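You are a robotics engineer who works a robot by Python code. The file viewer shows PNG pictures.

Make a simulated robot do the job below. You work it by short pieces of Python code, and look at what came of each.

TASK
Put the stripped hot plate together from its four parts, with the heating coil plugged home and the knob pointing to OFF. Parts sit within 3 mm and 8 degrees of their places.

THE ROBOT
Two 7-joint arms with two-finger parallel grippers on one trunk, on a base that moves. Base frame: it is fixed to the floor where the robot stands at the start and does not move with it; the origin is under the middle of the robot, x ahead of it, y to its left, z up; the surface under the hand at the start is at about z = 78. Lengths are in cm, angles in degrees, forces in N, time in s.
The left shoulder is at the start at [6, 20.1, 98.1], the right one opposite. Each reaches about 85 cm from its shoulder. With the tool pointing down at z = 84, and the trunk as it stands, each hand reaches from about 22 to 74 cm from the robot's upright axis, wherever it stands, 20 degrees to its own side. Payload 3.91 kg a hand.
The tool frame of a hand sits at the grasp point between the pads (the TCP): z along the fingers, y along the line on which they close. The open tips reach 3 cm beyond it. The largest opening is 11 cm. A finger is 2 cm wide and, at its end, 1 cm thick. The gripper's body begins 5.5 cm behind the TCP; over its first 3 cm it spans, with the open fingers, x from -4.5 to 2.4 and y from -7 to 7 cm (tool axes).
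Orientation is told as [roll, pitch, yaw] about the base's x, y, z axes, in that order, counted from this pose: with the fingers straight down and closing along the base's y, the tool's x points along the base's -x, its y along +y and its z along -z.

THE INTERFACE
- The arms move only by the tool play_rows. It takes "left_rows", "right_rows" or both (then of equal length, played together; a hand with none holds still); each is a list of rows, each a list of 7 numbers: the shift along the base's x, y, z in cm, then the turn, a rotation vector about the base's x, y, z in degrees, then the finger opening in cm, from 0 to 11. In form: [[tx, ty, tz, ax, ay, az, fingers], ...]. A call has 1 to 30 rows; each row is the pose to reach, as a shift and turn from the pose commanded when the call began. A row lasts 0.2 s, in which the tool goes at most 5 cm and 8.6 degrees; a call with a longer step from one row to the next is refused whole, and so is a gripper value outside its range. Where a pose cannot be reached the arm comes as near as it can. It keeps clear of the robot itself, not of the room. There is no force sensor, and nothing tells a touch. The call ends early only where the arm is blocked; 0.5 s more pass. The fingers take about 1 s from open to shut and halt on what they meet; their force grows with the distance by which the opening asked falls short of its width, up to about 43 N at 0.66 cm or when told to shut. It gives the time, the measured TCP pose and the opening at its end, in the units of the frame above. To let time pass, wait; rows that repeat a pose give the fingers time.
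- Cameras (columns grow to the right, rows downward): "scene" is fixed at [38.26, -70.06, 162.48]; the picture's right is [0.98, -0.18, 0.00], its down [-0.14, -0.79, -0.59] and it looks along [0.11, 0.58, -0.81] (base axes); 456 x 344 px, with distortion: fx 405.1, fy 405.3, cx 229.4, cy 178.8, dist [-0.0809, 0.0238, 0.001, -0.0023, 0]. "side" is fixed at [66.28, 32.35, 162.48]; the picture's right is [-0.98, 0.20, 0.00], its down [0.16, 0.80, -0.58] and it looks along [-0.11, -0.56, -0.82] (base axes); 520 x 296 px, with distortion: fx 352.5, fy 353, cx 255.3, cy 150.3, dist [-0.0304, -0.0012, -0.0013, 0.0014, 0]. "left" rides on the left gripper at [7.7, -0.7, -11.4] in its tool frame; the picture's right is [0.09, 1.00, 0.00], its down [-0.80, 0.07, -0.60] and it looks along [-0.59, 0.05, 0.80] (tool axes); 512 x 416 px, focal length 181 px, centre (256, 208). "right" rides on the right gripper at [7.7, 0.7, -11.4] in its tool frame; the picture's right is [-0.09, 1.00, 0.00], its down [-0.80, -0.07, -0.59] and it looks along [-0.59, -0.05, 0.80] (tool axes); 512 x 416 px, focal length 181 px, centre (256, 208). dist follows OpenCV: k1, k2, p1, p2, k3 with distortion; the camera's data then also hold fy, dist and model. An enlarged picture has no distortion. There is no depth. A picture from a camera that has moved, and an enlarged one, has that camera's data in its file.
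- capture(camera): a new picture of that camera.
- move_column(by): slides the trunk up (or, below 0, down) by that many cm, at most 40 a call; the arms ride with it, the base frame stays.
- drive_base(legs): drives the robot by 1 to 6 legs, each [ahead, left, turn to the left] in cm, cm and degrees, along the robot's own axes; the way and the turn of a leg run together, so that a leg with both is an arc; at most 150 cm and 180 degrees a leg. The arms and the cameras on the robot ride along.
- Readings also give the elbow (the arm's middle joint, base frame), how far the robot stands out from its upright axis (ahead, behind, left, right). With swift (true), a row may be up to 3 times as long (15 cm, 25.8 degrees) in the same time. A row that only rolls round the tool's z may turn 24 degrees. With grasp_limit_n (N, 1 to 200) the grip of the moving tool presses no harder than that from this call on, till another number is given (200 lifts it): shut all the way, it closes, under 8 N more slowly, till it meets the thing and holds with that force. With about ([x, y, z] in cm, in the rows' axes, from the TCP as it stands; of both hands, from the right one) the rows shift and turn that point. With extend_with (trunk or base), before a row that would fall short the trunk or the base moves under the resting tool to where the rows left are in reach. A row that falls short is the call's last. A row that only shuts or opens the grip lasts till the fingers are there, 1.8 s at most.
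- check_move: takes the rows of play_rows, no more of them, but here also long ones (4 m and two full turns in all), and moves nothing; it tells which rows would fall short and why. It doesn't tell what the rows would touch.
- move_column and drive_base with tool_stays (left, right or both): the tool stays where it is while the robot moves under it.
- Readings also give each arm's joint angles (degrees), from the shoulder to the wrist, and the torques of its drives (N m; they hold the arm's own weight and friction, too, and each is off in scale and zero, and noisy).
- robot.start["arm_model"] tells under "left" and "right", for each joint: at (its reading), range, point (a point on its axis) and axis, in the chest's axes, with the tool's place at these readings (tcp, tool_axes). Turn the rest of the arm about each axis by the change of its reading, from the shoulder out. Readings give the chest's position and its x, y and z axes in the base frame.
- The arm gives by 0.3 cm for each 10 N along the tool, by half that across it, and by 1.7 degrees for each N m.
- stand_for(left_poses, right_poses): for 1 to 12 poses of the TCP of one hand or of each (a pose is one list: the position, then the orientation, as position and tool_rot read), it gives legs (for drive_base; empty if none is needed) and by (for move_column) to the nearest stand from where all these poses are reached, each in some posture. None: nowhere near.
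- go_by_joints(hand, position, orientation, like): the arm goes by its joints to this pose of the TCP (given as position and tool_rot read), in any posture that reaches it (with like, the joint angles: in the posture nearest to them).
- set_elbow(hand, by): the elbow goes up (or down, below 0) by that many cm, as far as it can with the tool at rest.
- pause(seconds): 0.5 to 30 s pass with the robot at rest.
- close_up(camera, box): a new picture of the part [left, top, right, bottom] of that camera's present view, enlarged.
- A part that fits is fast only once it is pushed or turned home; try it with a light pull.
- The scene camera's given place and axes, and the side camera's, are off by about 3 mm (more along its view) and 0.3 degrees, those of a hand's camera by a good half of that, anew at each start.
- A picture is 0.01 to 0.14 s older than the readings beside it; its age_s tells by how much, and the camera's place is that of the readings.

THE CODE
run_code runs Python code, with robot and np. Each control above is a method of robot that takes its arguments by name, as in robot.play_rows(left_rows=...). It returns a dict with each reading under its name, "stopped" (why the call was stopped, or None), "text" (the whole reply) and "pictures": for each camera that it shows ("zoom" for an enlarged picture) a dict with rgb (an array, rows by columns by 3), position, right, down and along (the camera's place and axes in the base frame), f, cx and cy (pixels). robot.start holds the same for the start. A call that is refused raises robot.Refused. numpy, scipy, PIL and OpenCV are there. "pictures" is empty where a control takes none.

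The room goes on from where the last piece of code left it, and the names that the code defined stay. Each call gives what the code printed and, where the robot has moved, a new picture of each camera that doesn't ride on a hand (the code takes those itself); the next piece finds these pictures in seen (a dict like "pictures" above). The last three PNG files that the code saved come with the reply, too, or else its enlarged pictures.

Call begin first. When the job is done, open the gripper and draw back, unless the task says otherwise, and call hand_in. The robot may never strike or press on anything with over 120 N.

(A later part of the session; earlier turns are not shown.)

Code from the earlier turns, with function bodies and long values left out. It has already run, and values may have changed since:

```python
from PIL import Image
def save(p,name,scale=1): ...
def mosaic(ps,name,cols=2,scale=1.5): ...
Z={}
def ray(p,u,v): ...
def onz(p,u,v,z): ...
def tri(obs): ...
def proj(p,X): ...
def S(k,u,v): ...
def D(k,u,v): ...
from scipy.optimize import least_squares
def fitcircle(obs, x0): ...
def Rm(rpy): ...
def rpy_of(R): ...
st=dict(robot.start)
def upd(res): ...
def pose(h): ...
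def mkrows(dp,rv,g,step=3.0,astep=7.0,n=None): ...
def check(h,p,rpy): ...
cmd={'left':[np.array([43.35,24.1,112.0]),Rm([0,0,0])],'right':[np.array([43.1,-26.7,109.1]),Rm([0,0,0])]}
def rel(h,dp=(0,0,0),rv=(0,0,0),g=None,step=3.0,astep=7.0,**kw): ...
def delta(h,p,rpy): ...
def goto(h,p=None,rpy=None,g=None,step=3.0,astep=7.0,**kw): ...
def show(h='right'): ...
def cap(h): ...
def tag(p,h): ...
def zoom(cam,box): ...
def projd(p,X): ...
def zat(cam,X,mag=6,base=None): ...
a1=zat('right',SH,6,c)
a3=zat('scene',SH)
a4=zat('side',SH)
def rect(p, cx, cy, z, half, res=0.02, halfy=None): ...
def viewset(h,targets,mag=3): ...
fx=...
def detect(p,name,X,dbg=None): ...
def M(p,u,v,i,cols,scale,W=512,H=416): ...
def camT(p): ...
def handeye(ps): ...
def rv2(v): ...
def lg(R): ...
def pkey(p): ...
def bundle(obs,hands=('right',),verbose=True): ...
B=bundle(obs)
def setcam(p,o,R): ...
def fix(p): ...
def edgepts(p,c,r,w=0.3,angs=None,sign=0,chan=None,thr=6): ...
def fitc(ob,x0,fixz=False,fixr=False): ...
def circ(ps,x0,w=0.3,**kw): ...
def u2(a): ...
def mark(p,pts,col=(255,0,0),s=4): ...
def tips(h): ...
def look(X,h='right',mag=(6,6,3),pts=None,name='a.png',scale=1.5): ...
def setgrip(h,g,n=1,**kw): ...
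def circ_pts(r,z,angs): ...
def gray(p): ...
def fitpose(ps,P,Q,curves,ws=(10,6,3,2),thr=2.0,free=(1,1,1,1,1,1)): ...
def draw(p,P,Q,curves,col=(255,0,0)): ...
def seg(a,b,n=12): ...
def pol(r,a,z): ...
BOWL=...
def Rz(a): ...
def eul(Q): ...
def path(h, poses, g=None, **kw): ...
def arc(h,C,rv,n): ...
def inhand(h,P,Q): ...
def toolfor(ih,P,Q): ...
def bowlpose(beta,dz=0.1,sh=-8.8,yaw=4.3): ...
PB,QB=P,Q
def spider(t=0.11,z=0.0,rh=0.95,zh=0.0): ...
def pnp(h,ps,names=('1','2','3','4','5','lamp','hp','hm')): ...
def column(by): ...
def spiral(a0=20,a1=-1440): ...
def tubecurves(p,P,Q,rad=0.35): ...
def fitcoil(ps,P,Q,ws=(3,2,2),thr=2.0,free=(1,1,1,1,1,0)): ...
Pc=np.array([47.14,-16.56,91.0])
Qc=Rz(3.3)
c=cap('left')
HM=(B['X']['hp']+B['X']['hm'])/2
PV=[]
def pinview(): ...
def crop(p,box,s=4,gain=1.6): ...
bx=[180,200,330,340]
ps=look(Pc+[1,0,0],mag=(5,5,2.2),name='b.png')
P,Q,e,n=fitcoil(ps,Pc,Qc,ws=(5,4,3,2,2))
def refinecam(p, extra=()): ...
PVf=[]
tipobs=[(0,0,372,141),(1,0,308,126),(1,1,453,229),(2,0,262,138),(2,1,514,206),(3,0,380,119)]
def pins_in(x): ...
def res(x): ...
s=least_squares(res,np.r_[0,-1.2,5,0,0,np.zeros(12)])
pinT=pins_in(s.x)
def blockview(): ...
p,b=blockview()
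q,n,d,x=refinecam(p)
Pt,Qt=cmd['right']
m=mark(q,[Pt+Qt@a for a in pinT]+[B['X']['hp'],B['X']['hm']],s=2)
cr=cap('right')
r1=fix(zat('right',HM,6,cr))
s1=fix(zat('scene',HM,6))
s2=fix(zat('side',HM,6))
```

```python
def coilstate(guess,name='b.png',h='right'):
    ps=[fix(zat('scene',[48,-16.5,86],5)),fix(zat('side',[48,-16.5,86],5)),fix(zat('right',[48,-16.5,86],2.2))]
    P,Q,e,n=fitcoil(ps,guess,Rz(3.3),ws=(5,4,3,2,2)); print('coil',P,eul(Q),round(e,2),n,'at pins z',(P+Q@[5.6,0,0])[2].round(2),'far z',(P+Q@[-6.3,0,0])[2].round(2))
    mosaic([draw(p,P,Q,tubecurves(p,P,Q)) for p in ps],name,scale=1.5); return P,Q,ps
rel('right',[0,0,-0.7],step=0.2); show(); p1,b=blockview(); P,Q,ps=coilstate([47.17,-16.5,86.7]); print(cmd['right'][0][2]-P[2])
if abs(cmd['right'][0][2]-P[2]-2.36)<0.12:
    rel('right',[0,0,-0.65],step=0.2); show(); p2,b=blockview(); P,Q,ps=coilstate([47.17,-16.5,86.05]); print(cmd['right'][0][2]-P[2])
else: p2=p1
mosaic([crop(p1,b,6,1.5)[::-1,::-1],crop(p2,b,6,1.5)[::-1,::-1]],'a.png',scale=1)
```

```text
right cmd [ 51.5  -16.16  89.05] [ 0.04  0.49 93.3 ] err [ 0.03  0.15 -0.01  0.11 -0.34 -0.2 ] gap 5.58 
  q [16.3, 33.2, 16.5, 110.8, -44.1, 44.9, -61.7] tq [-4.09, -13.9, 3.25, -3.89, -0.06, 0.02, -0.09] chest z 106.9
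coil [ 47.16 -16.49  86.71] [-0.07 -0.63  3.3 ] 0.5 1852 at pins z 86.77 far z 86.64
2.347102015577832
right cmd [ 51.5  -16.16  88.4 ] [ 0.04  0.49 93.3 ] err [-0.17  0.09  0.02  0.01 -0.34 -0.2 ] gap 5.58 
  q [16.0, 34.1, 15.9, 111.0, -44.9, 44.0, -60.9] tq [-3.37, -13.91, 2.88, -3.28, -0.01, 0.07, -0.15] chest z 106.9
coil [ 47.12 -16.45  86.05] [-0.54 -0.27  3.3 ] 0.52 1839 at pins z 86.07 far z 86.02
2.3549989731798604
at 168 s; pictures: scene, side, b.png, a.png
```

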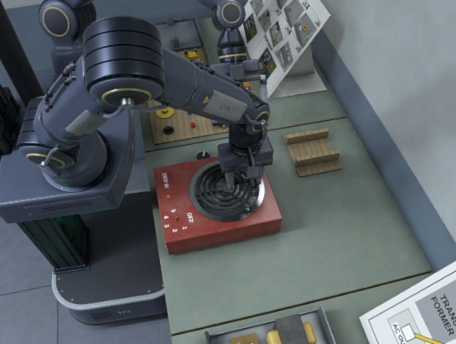

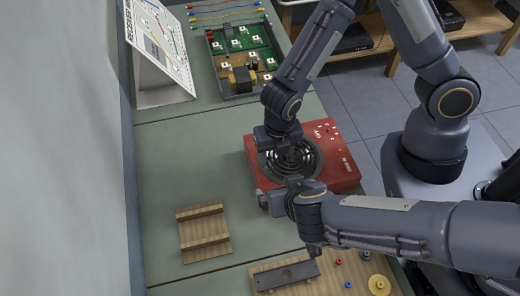

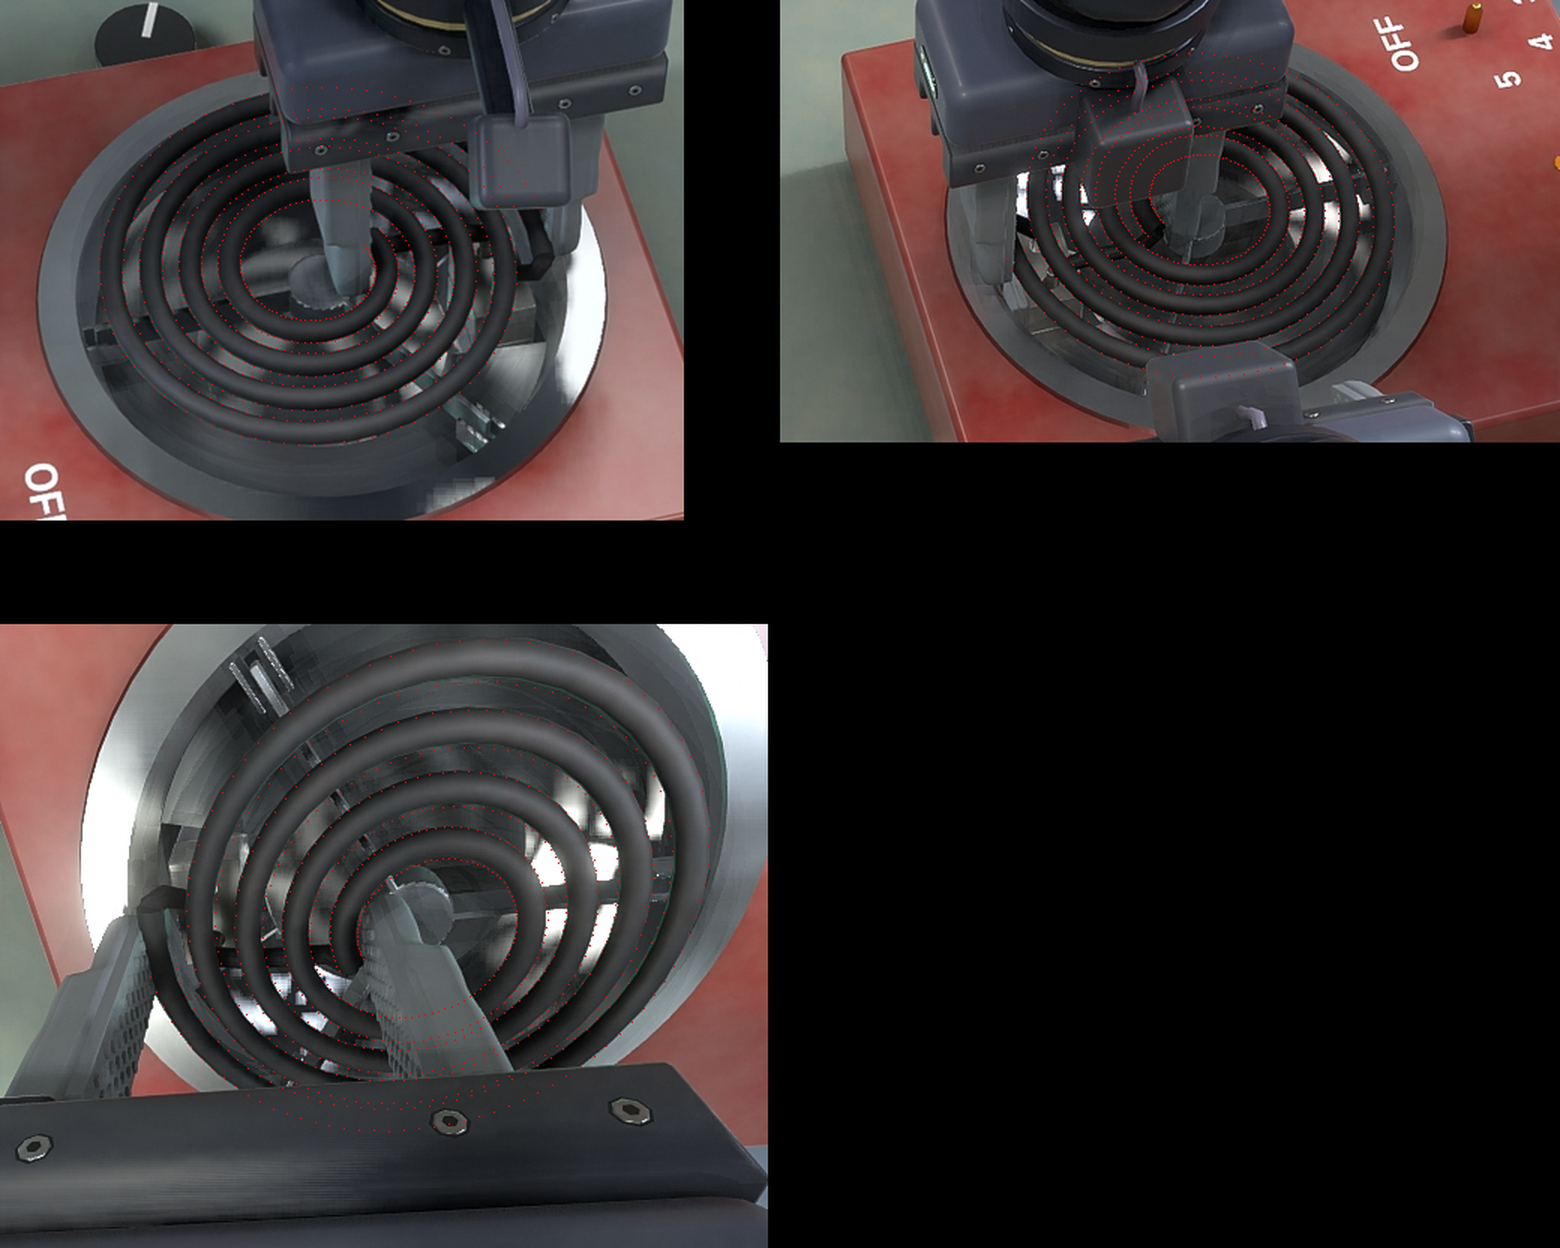

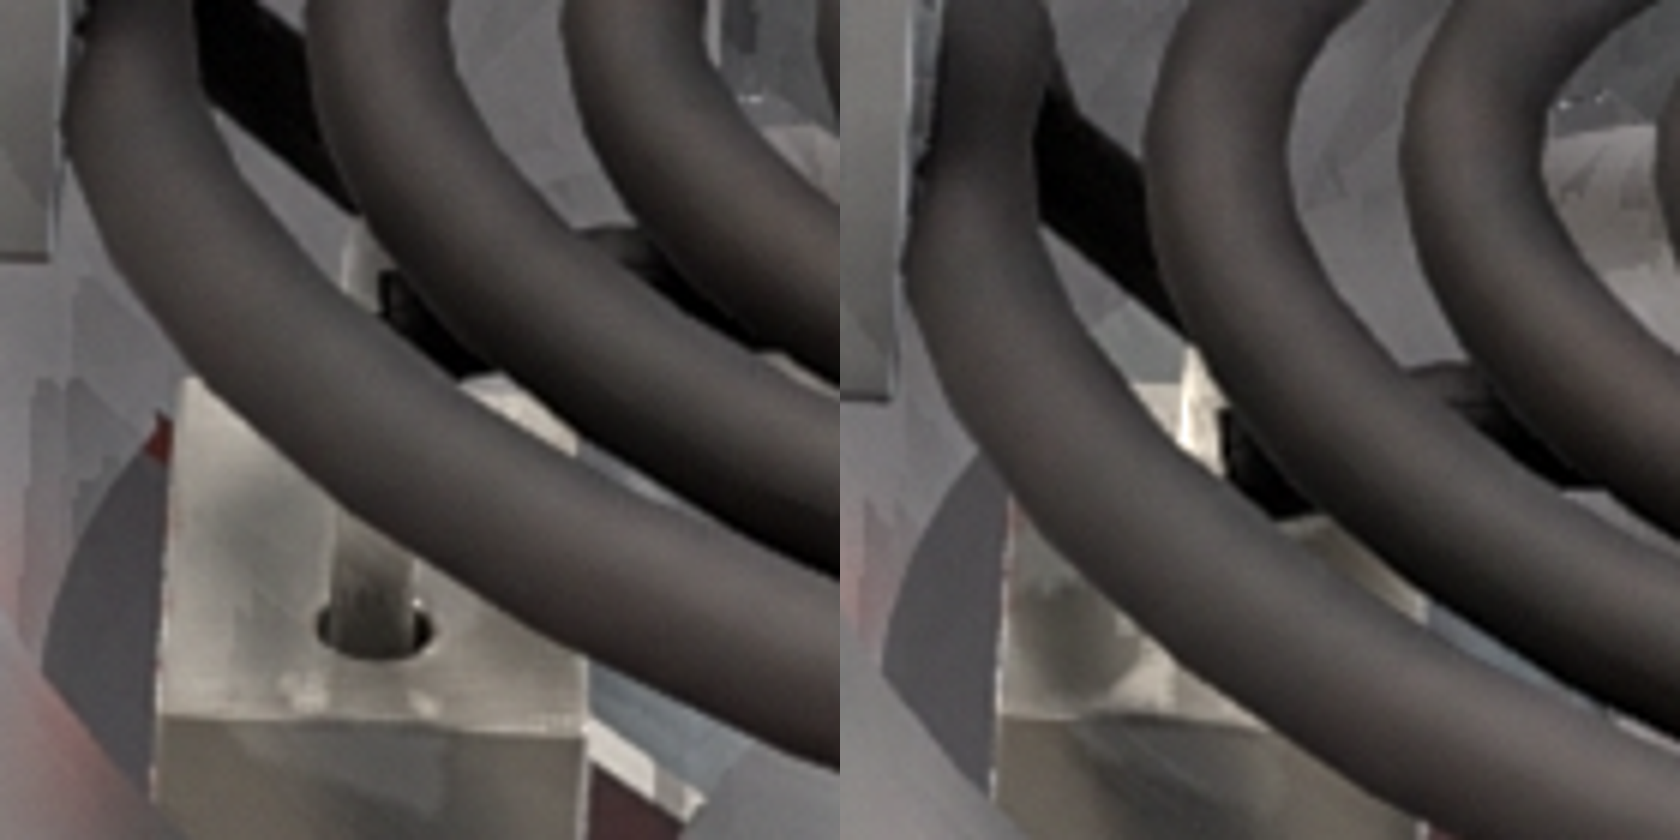

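```python
rel('right',[0,0,-0.08]); setgrip('right',6.8,2); show()
rel('right',[0,0,3],step=1); show()
P,Q,ps=coilstate([47.14,-16.5,85.8]); p3,b=blockview()
mosaic([crop(p2,b,6,1.5)[::-1,::-1],crop(p3,b,6,1.5)[::-1,::-1]],'a.png',scale=1)
```

```text
right cmd [ 51.5  -16.16  88.32] [ 0.04  0.49 93.3 ] err [-0.18  0.07  0.1   0.11 -0.24 -0.2 ] gap 6.72 
  q [16.3, 34.2, 16.1, 110.8, -44.6, 44.2, -61.3] tq [-4.03, -12.44, 2.45, -2.83, 0.0, 0.16, -0.07] chest z 106.91
right cmd [ 51.5  -16.16  91.32] [ 0.04  0.49 93.3 ] err [-0.1   0.17 -0.07  0.1  -0.14 -0.1 ] gap 6.73 
  q [16.4, 30.3, 18.1, 110.3, -41.3, 48.2, -63.7] tq [-3.82, -13.19, 3.04, -3.58, -0.01, -0.01, 0.0] chest z 106.9
coil [ 47.11 -16.5   85.65] [ 0.26 -0.    3.3 ] 0.5 1919 at pins z 85.65 far z 85.65
at 170 s; pictures: scene, side, b.png, a.png
```

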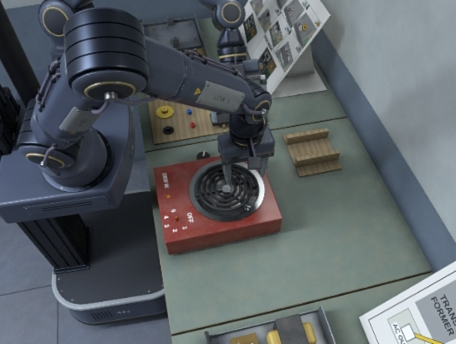

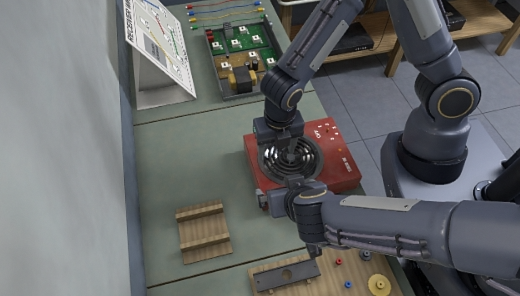

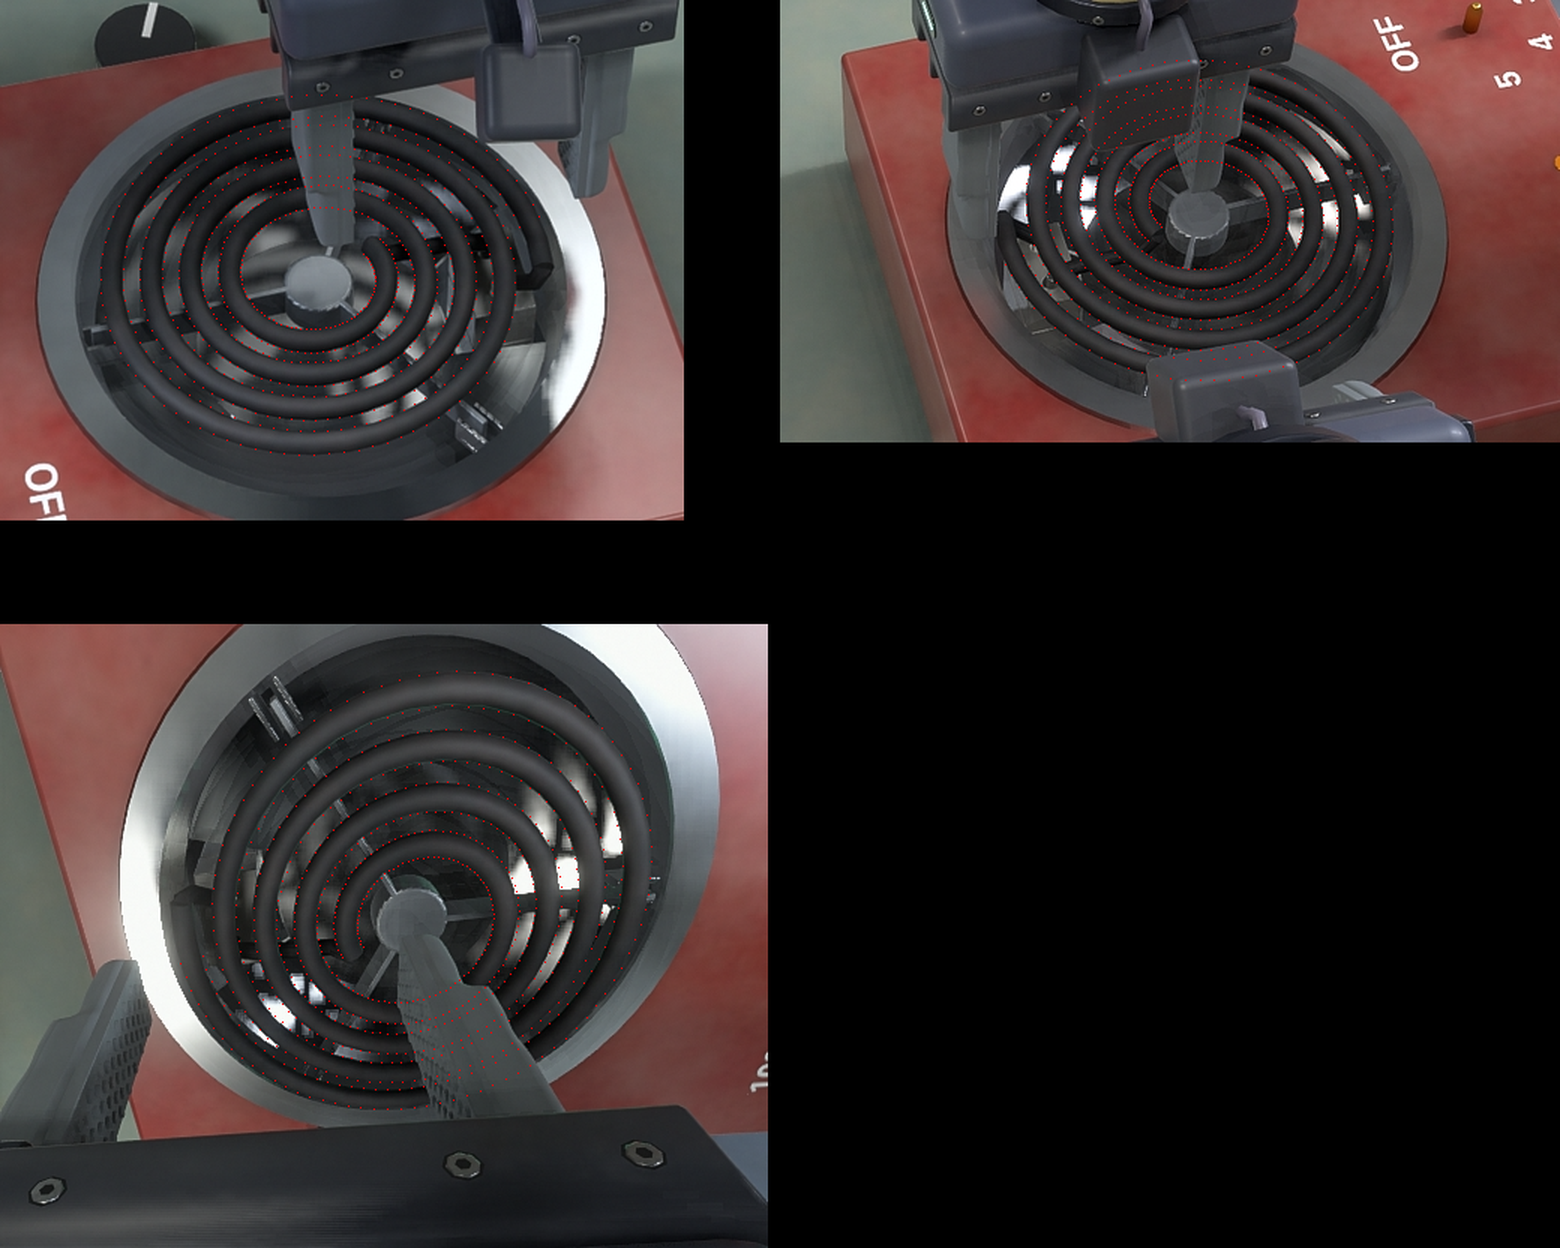

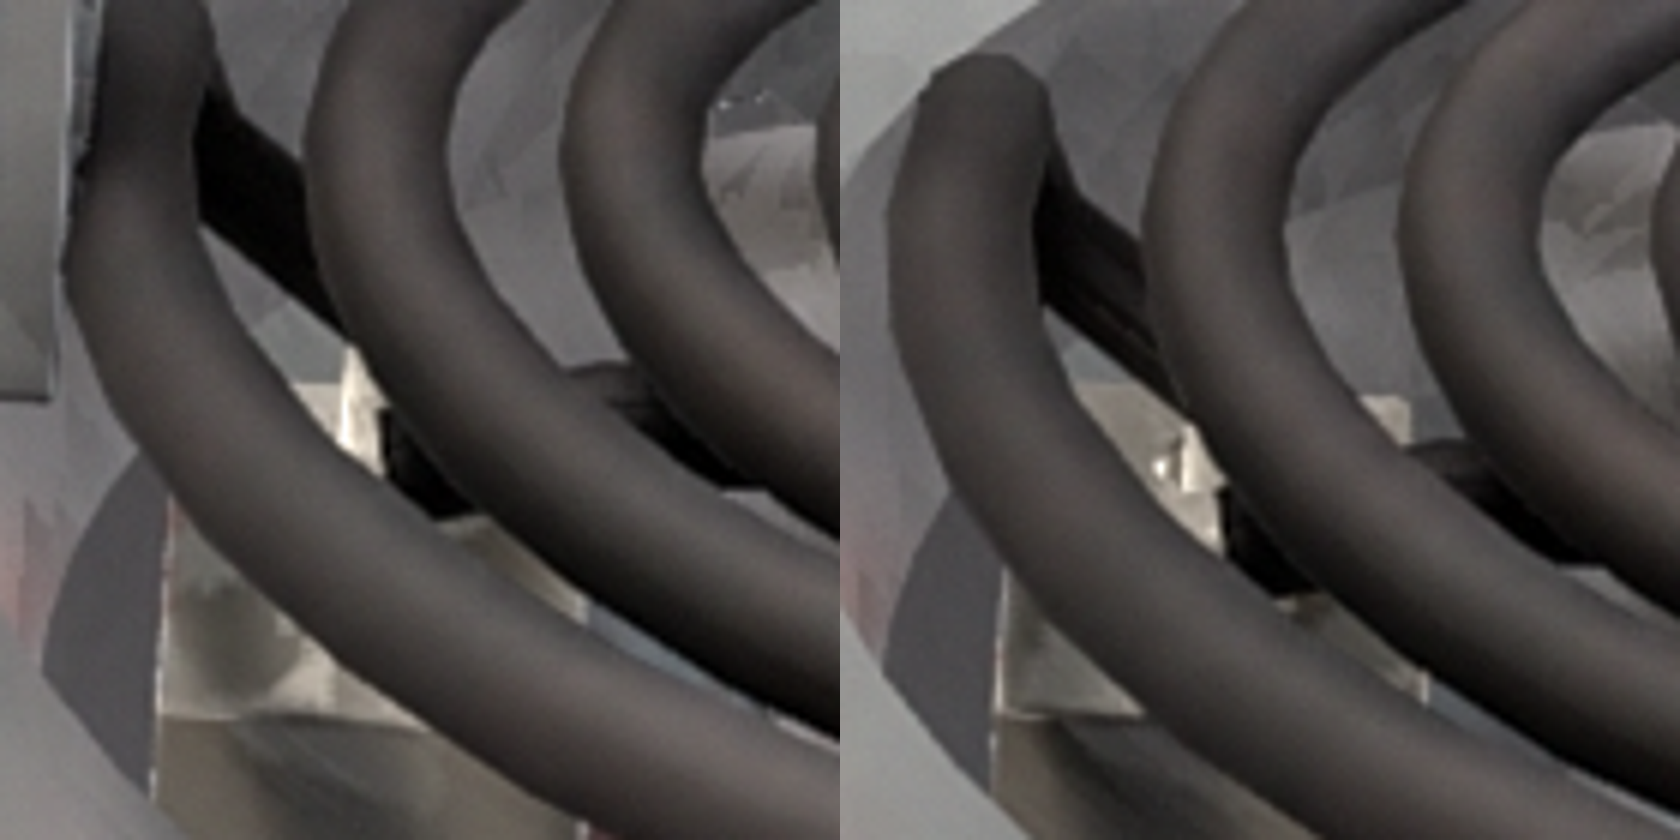

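```python
Xp=np.array([*(P[:2]+5.0*u2(3.3))])
goto('right',[*Xp,90.5],[0,0,93.3],g=0.15); setgrip('right',0.15,2); goto('right',[*Xp,89.2],step=0.5); show()
tq0=np.array(st['right_joint torques']); pv=[]
for z in (88.8,88.5,88.2):
    goto('right',[*Xp,z],step=0.15); show(); P,Q,ps=coilstate([47.12,-16.5,85.62]); pv.append(blockview()[0])
    if st['stopped']: break
mosaic([crop(p_,b,4,1.5)[::-1,::-1] for p_ in [p3]+pv],'a.png',cols=4,scale=0.8)
```

```text
right cmd [ 52.1  -16.22  89.2 ] [ 0.   0.  93.3] err [-0.05  0.21 -0.04  0.21 -0.09 -0.1 ] gap 0.0 
  q [16.6, 33.7, 16.9, 109.3, -42.8, 45.7, -63.1] tq [-4.72, -14.05, 2.92, -3.37, -0.12, -0.1, 0.01] chest z 106.9
right cmd [ 52.1  -16.22  88.8 ] [ 0.   0.  93.3] err [-0.12  0.06  0.35  0.21 -0.19 -0.1 ] gap 0.0 
  q [16.6, 33.8, 16.7, 109.3, -43.1, 45.4, -63.1] tq [-3.15, -10.08, 2.02, -1.93, 0.17, -0.18, -0.07] chest z 106.93
coil [ 47.13 -16.54  85.68] [0.29 0.28 3.3 ] 0.53 1749 at pins z 85.66 far z 85.71
right cmd [ 52.1  -16.22  88.5 ] [ 0.   0.  93.3] err [-0.12  0.07  0.65  0.02 -0.3  -0.2 ] gap 0.0 
  q [16.5, 33.9, 16.7, 109.3, -43.2, 45.4, -63.0] tq [-3.52, -6.94, 1.53, -0.78, 0.3, -0.45, 0.02] chest z 106.94
coil [ 47.14 -16.55  85.71] [0.27 0.24 3.3 ] 0.5 1781 at pins z 85.69 far z 85.74
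right cmd [ 52.1  -16.22  88.2 ] [ 0.   0.  93.3] err [-0.12  0.07  0.95  0.02 -0.3  -0.2 ] gap 0.0 
  q [16.5, 34.0, 16.6, 109.2, -43.2, 45.5, -63.0] tq [-2.79, -4.17, 0.87, 0.01, 0.32, -0.81, 0.02] chest z 106.94
coil [ 47.14 -16.56  85.7 ] [0.03 0.02 3.3 ] 0.51 1811 at pins z 85.7 far z 85.7
at 175 s; pictures: scene, side, b.png, a.png
```

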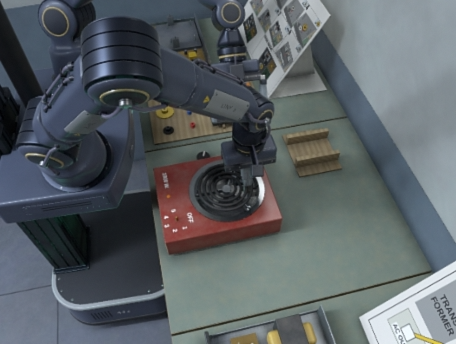

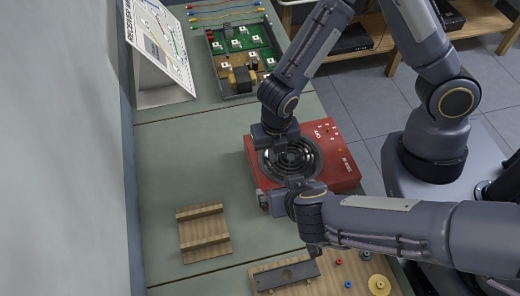

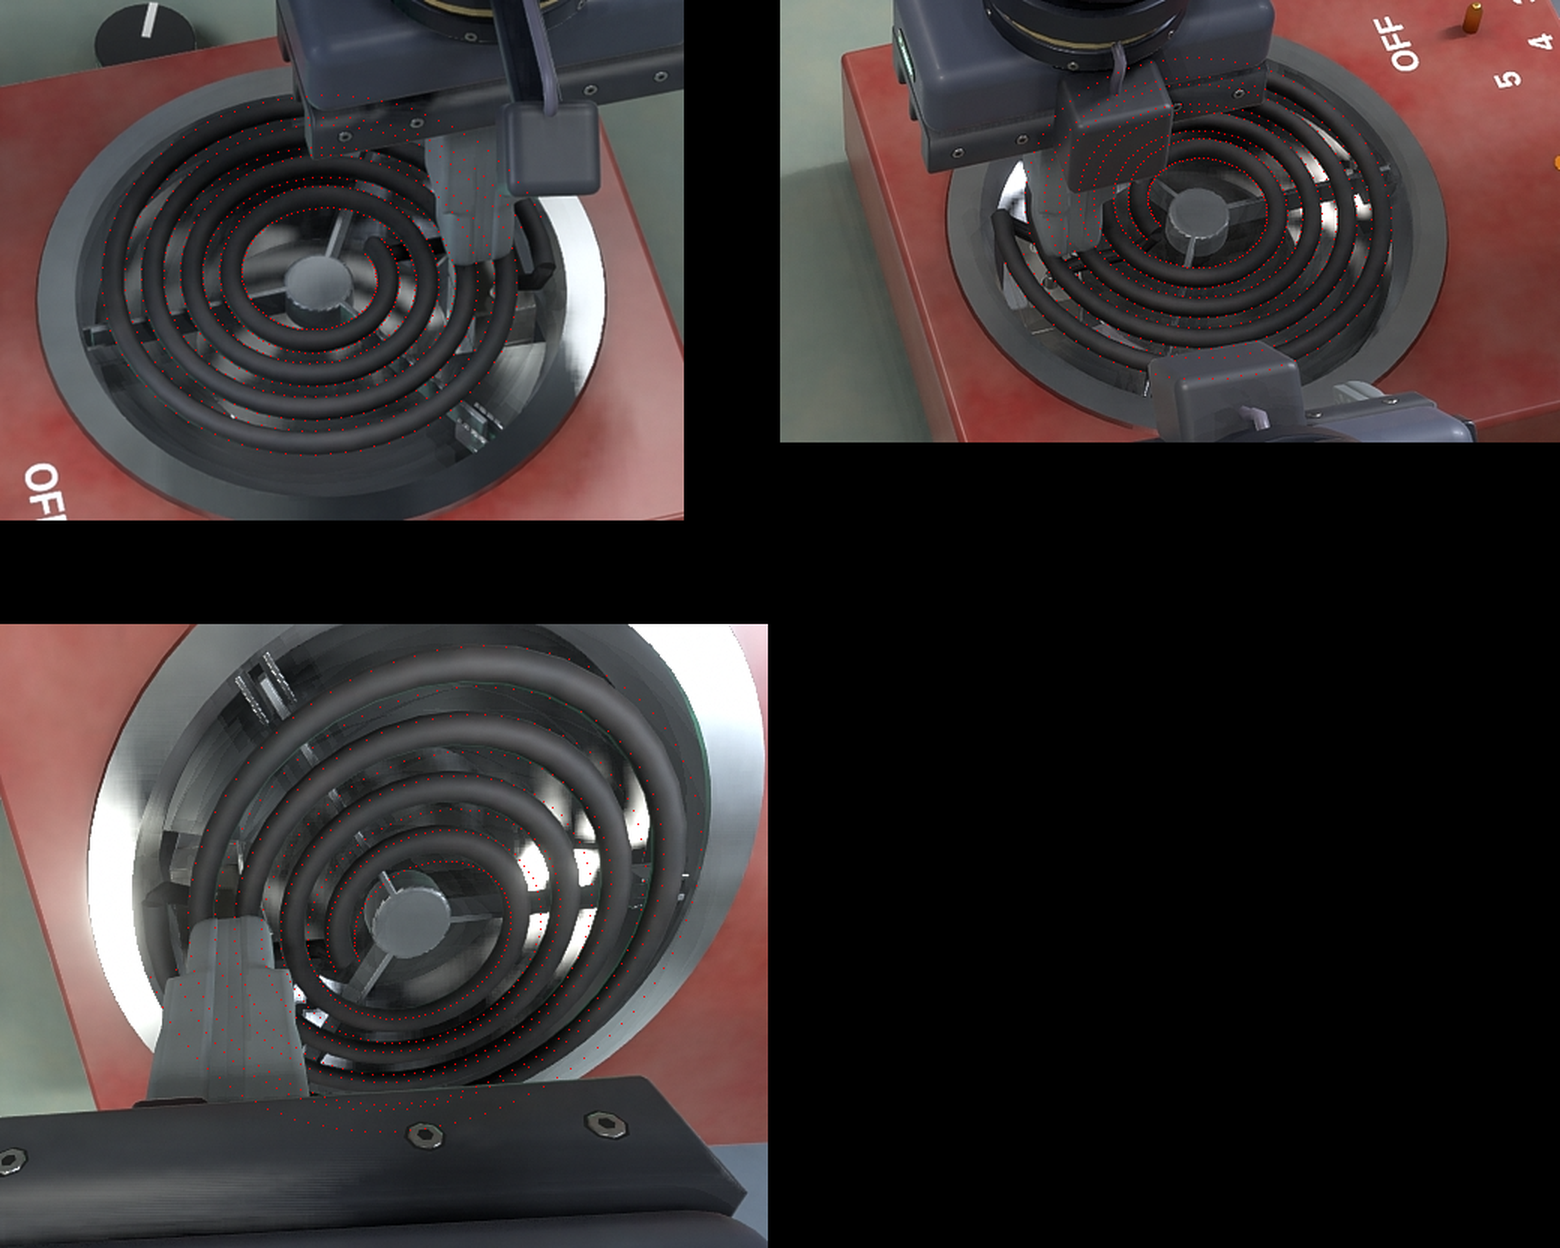

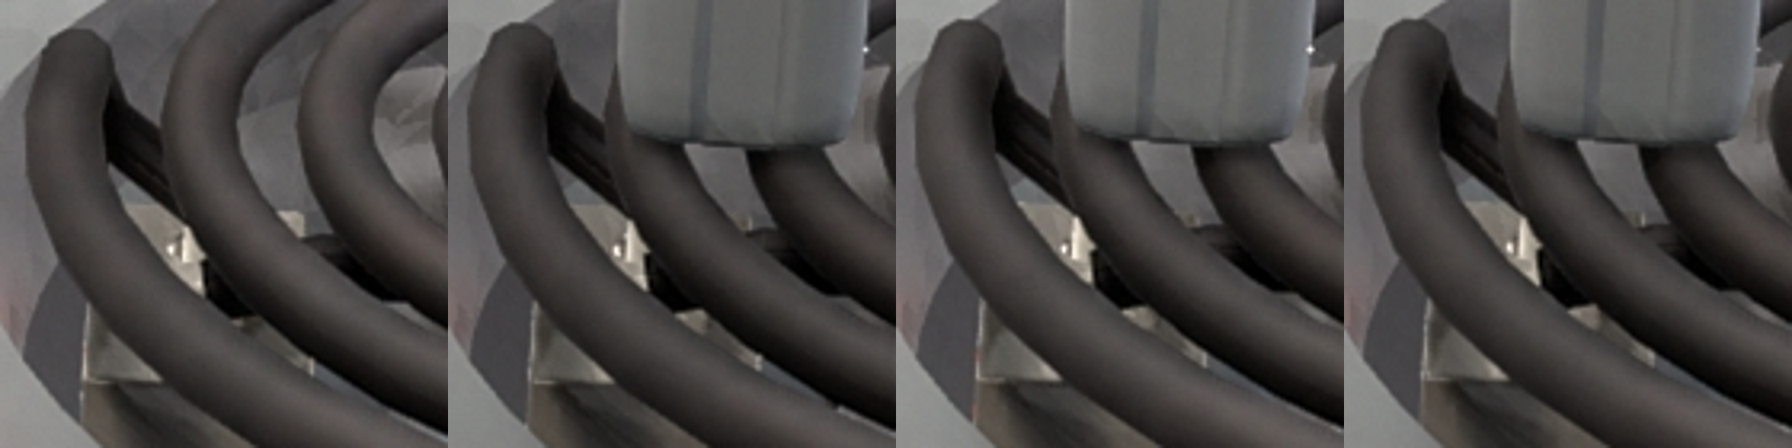

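```python
goto('right',[*Xp,90.5],step=0.6)
goto('right',[51.49,-16.26,90.5],g=6.8); setgrip('right',6.8,2); 
def coilfixed(name=None):
    ps=[fix(zat('scene',[48,-16.5,86],5)),fix(zat('side',[48,-16.5,86],5))]
    P,Q,e,n=fitcoil(ps,[47.14,-16.56,85.75],Rz(3.3),ws=(5,4,3,2,2)); print('coil',P,eul(Q),round(e,2),n); return ps
coilfixed()
goto('right',[51.49,-16.26,88.38],step=0.6); setgrip('right',6.1); setgrip('right',0,3,grasp_limit_n=15); show(); coilfixed(); pa=blockview()[0]
rel('right',[0,0,0.22]); show(); coilfixed(); pb=blockview()[0]
rel('right',[0,0,-0.22]); setgrip('right',6.8,2,grasp_limit_n=200); rel('right',[0,0,3],step=1); coilfixed(); pc=blockview()[0]
mosaic([crop(p_,b,4,1.5)[::-1,::-1] for p_ in [pa,pb,pc]],'a.png',cols=3,scale=1)
```

```text
coil [ 47.15 -16.56  85.73] [0.21 0.11 3.3 ] 0.26 1295
right cmd [ 51.49 -16.26  88.38] [ 0.   0.  93.3] err [-0.02  0.08 -0.1   0.3   0.02 -0.1 ] gap 5.62 
  q [16.5, 33.9, 15.8, 110.8, -43.9, 43.7, -62.2] tq [-3.82, -14.1, 2.5, -3.29, -0.25, 0.22, -0.03] chest z 106.92
coil [ 47.15 -16.56  85.72] [0.36 0.2  3.3 ] 0.26 1231
right cmd [ 51.49 -16.26  88.6 ] [ 0.   0.  93.3] err [ 0.01  0.13 -0.18  0.22 -0.29 -0.  ] gap 5.62 
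  q [16.5, 33.9, 15.9, 110.9, -43.8, 43.7, -62.2] tq [-3.65, -16.72, 3.45, -4.1, -0.16, 0.46, -0.09] chest z 106.91
coil [ 47.15 -16.56  85.72] [0.36 0.18 3.3 ] 0.25 1234
coil [ 47.15 -16.56  85.72] [0.27 0.14 3.3 ] 0.25 1303
at 184 s; pictures: scene, side, a.png
```

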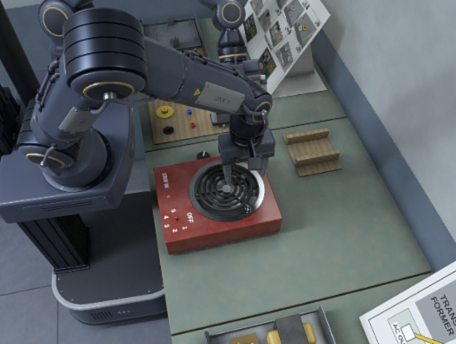

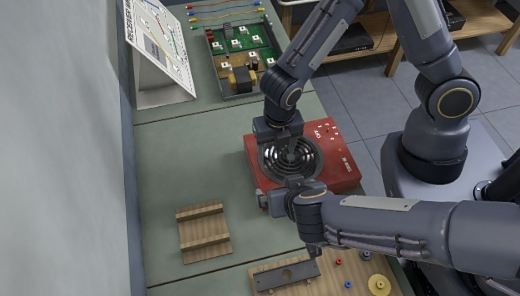

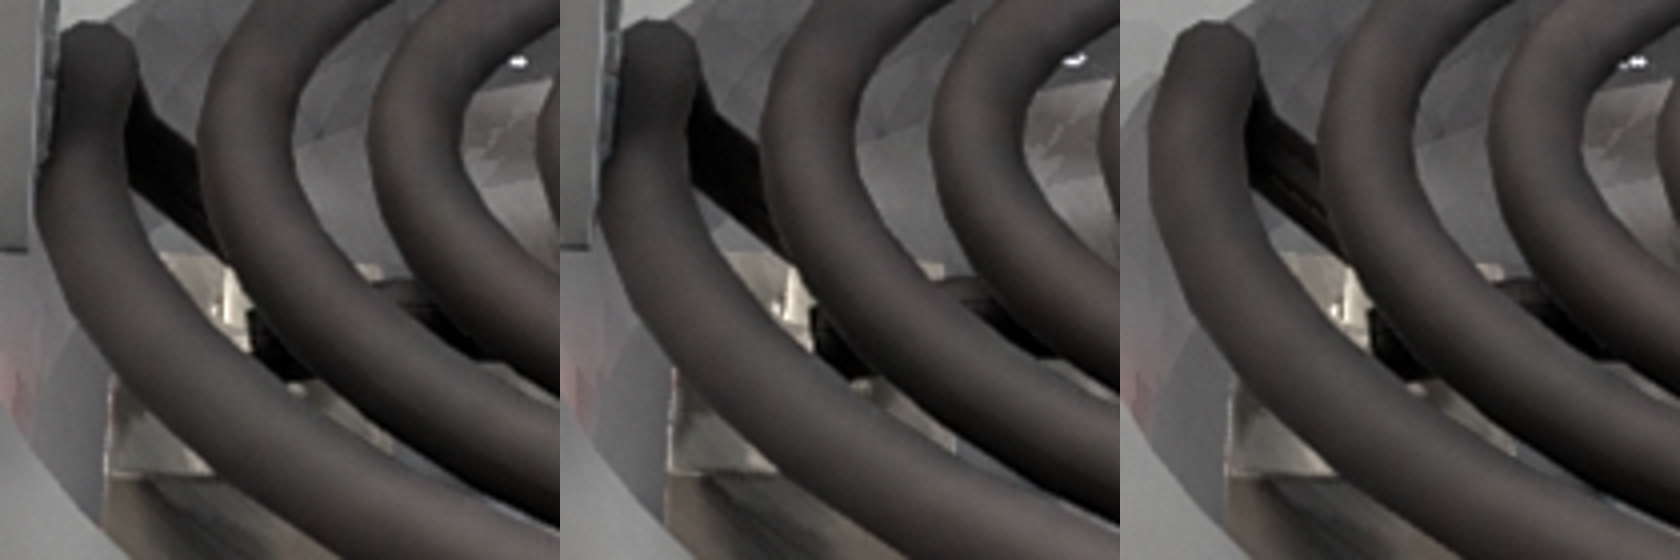

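```python
goto('left',[50,12,106]); goto('left',[44,30,118],[0,0,0])
rel('right',[0,0,3]); goto('right',[43.7,-1.2,93],[0,0,80],g=5.5); goto('right',[43.7,-1.2,87],step=2); show()
print('shaft tip',tri([(fix(a1),(492+.5)/1.7-.5,(533+.5)/1.7-.5),(fix(a3),446/1.7,980/1.7-416),(fix(a4),1294/1.7-520,959/1.7-416)]))
KC=np.array([43.7,-1.2,79.9])
ps=look(KC,mag=(6,6,5))
kv=[ps[2],fix(Z['d_knob']),fix(fx[4])]
mosaic([rect(p,43.7,-1.2,79.9,3,0.01)[0] for p in kv],'b.png',cols=3,scale=1)
```

```text
right cmd [43.7 -1.2 87. ] [ 0.  0. 80.] err [-0.04  0.16 -0.02  0.05 -0.31 -0.1 ] gap 5.54 
  q [-9.3, 40.0, 13.7, 122.8, -50.9, 36.8, -13.2] tq [-4.57, -12.72, 2.58, -2.19, -0.1, -0.06, 0.0] chest z 107.04
shaft tip (array([ 35.01, -22.78,  86.26]), [0.017, 0.018, 0.033])
at 193 s; pictures: scene, side, a.png, b.png
```

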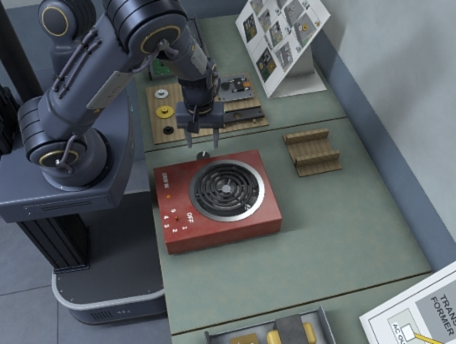

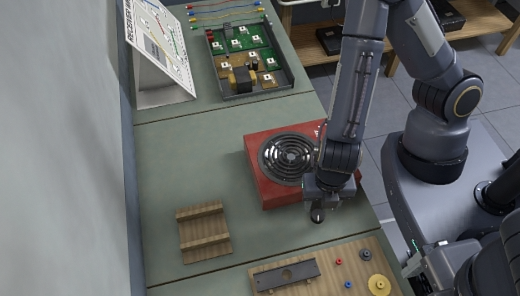

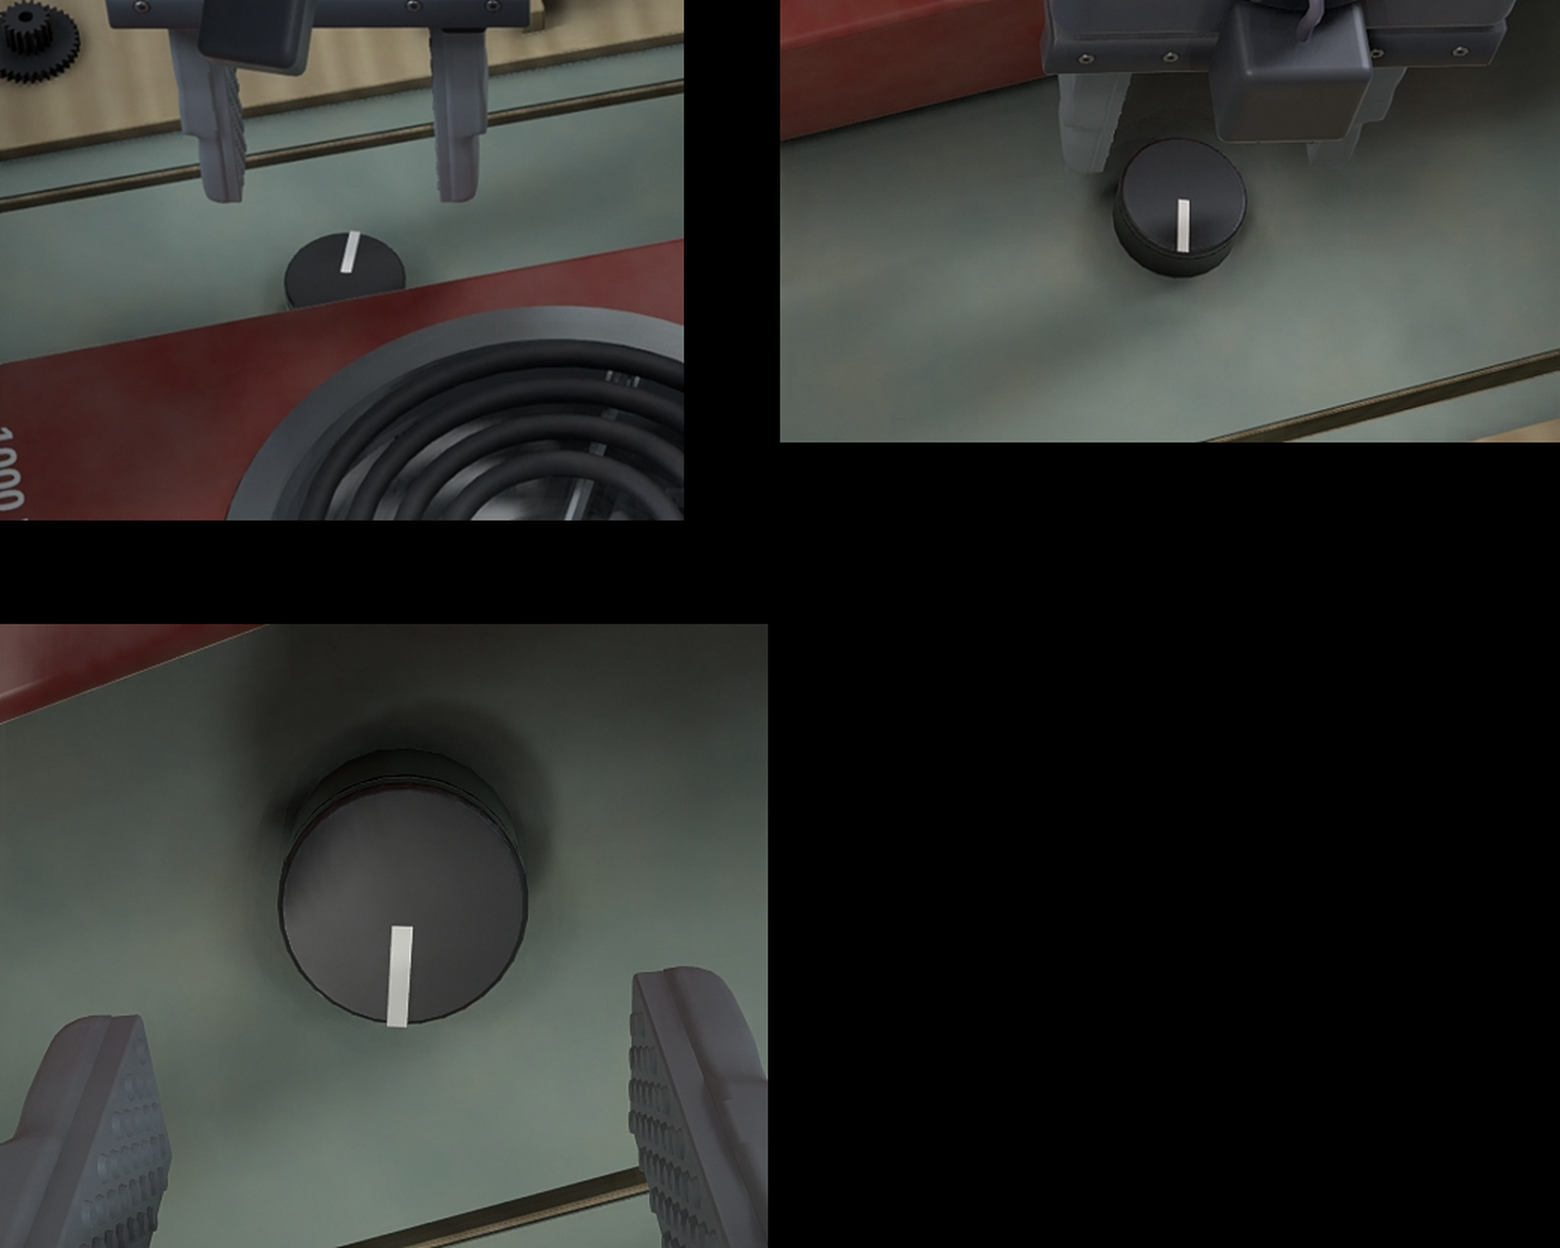

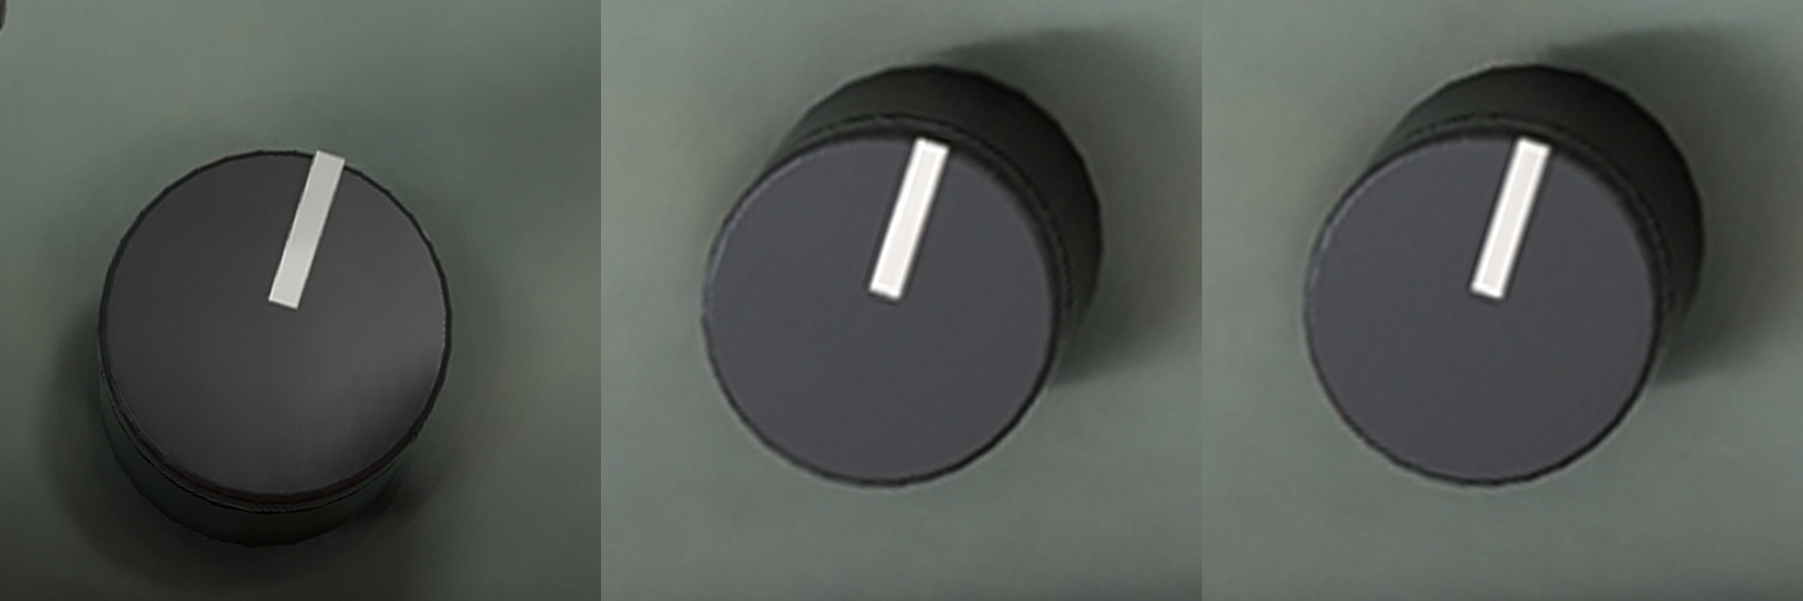

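```python
KN=[circ_pts(1.75,-0.08,np.arange(0,360,6.)),seg([0.4,0.15,0],[1.6,0.15,0],14),seg([0.4,-0.15,0],[1.6,-0.15,0],14),seg([0.25,-0.1,0],[0.25,0.1,0],5),seg([1.81,-0.1,0],[1.81,0.1,0],5)]
P,Q,e,n=fitpose(ps,[43.47,-1.38,79.85],Rz(72.1),KN,ws=(3,2,2),free=(1,1,1,0,0,1)); print(P,eul(Q),e,n); PK,QK=P,Q
cmd['right'][0]=cmd['right'][0]+[-0.04,0.07,0]
ky=eul(Q)[2]
goto('right',[*P[:2],84],[0,0,ky],g=4.8); goto('right',[*P[:2],81.3],step=0.8); show()
setgrip('right',4.0); setgrip('right',0,2); show()
rel('right',[0,0,3],step=1); 
ps=look(PK+[0,0,2.5],mag=(6,6,5))
P,Q,e,n=fitpose(ps,PK+[0,0,3],QK,KN,ws=(5,3,2,2),free=(1,1,1,0,0,1)); print(P,eul(Q),e,n); show()
mosaic([draw(p,P,Q,KN) for p in ps],'a.png',scale=1.7)
```

```text
[43.45 -1.35 79.75] [ 0.    0.   70.59] 0.5196467473127144 273
right cmd [43.45 -1.35 81.3 ] [ 0.    0.   70.59] err [ 0.02  0.08  0.01 -0.19 -0.25  0.21] gap 4.81 
  q [-14.1, 49.2, 3.6, 122.3, -58.5, 26.1, 2.6] tq [-4.55, -12.88, 2.24, -1.66, 0.03, 0.11, -0.06] chest z 107.06
right cmd [43.45 -1.35 81.3 ] [ 0.    0.   70.59] err [ 0.02  0.08  0.01 -0.19 -0.25  0.21] gap 3.45 
  q [-14.1, 49.3, 3.5, 122.2, -58.2, 26.2, 2.9] tq [-4.27, -13.15, 2.09, -1.58, -0.01, 0.02, -0.03] chest z 107.06
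[43.41 -1.37 82.74] [ 0.    0.   71.96] 0.5911933067584864 235
right cmd [43.45 -1.35 84.3 ] [ 0.    0.   70.59] err [-0.02  0.07  0.   -0.19  0.07 -0.39] gap 3.45 
  q [-12.4, 44.1, 7.8, 122.9, -53.2, 31.3, -1.6] tq [-4.36, -12.37, 2.49, -2.31, 0.01, 0.02, -0.09] chest z 107.06
at 197 s; pictures: scene, side, a.png
```

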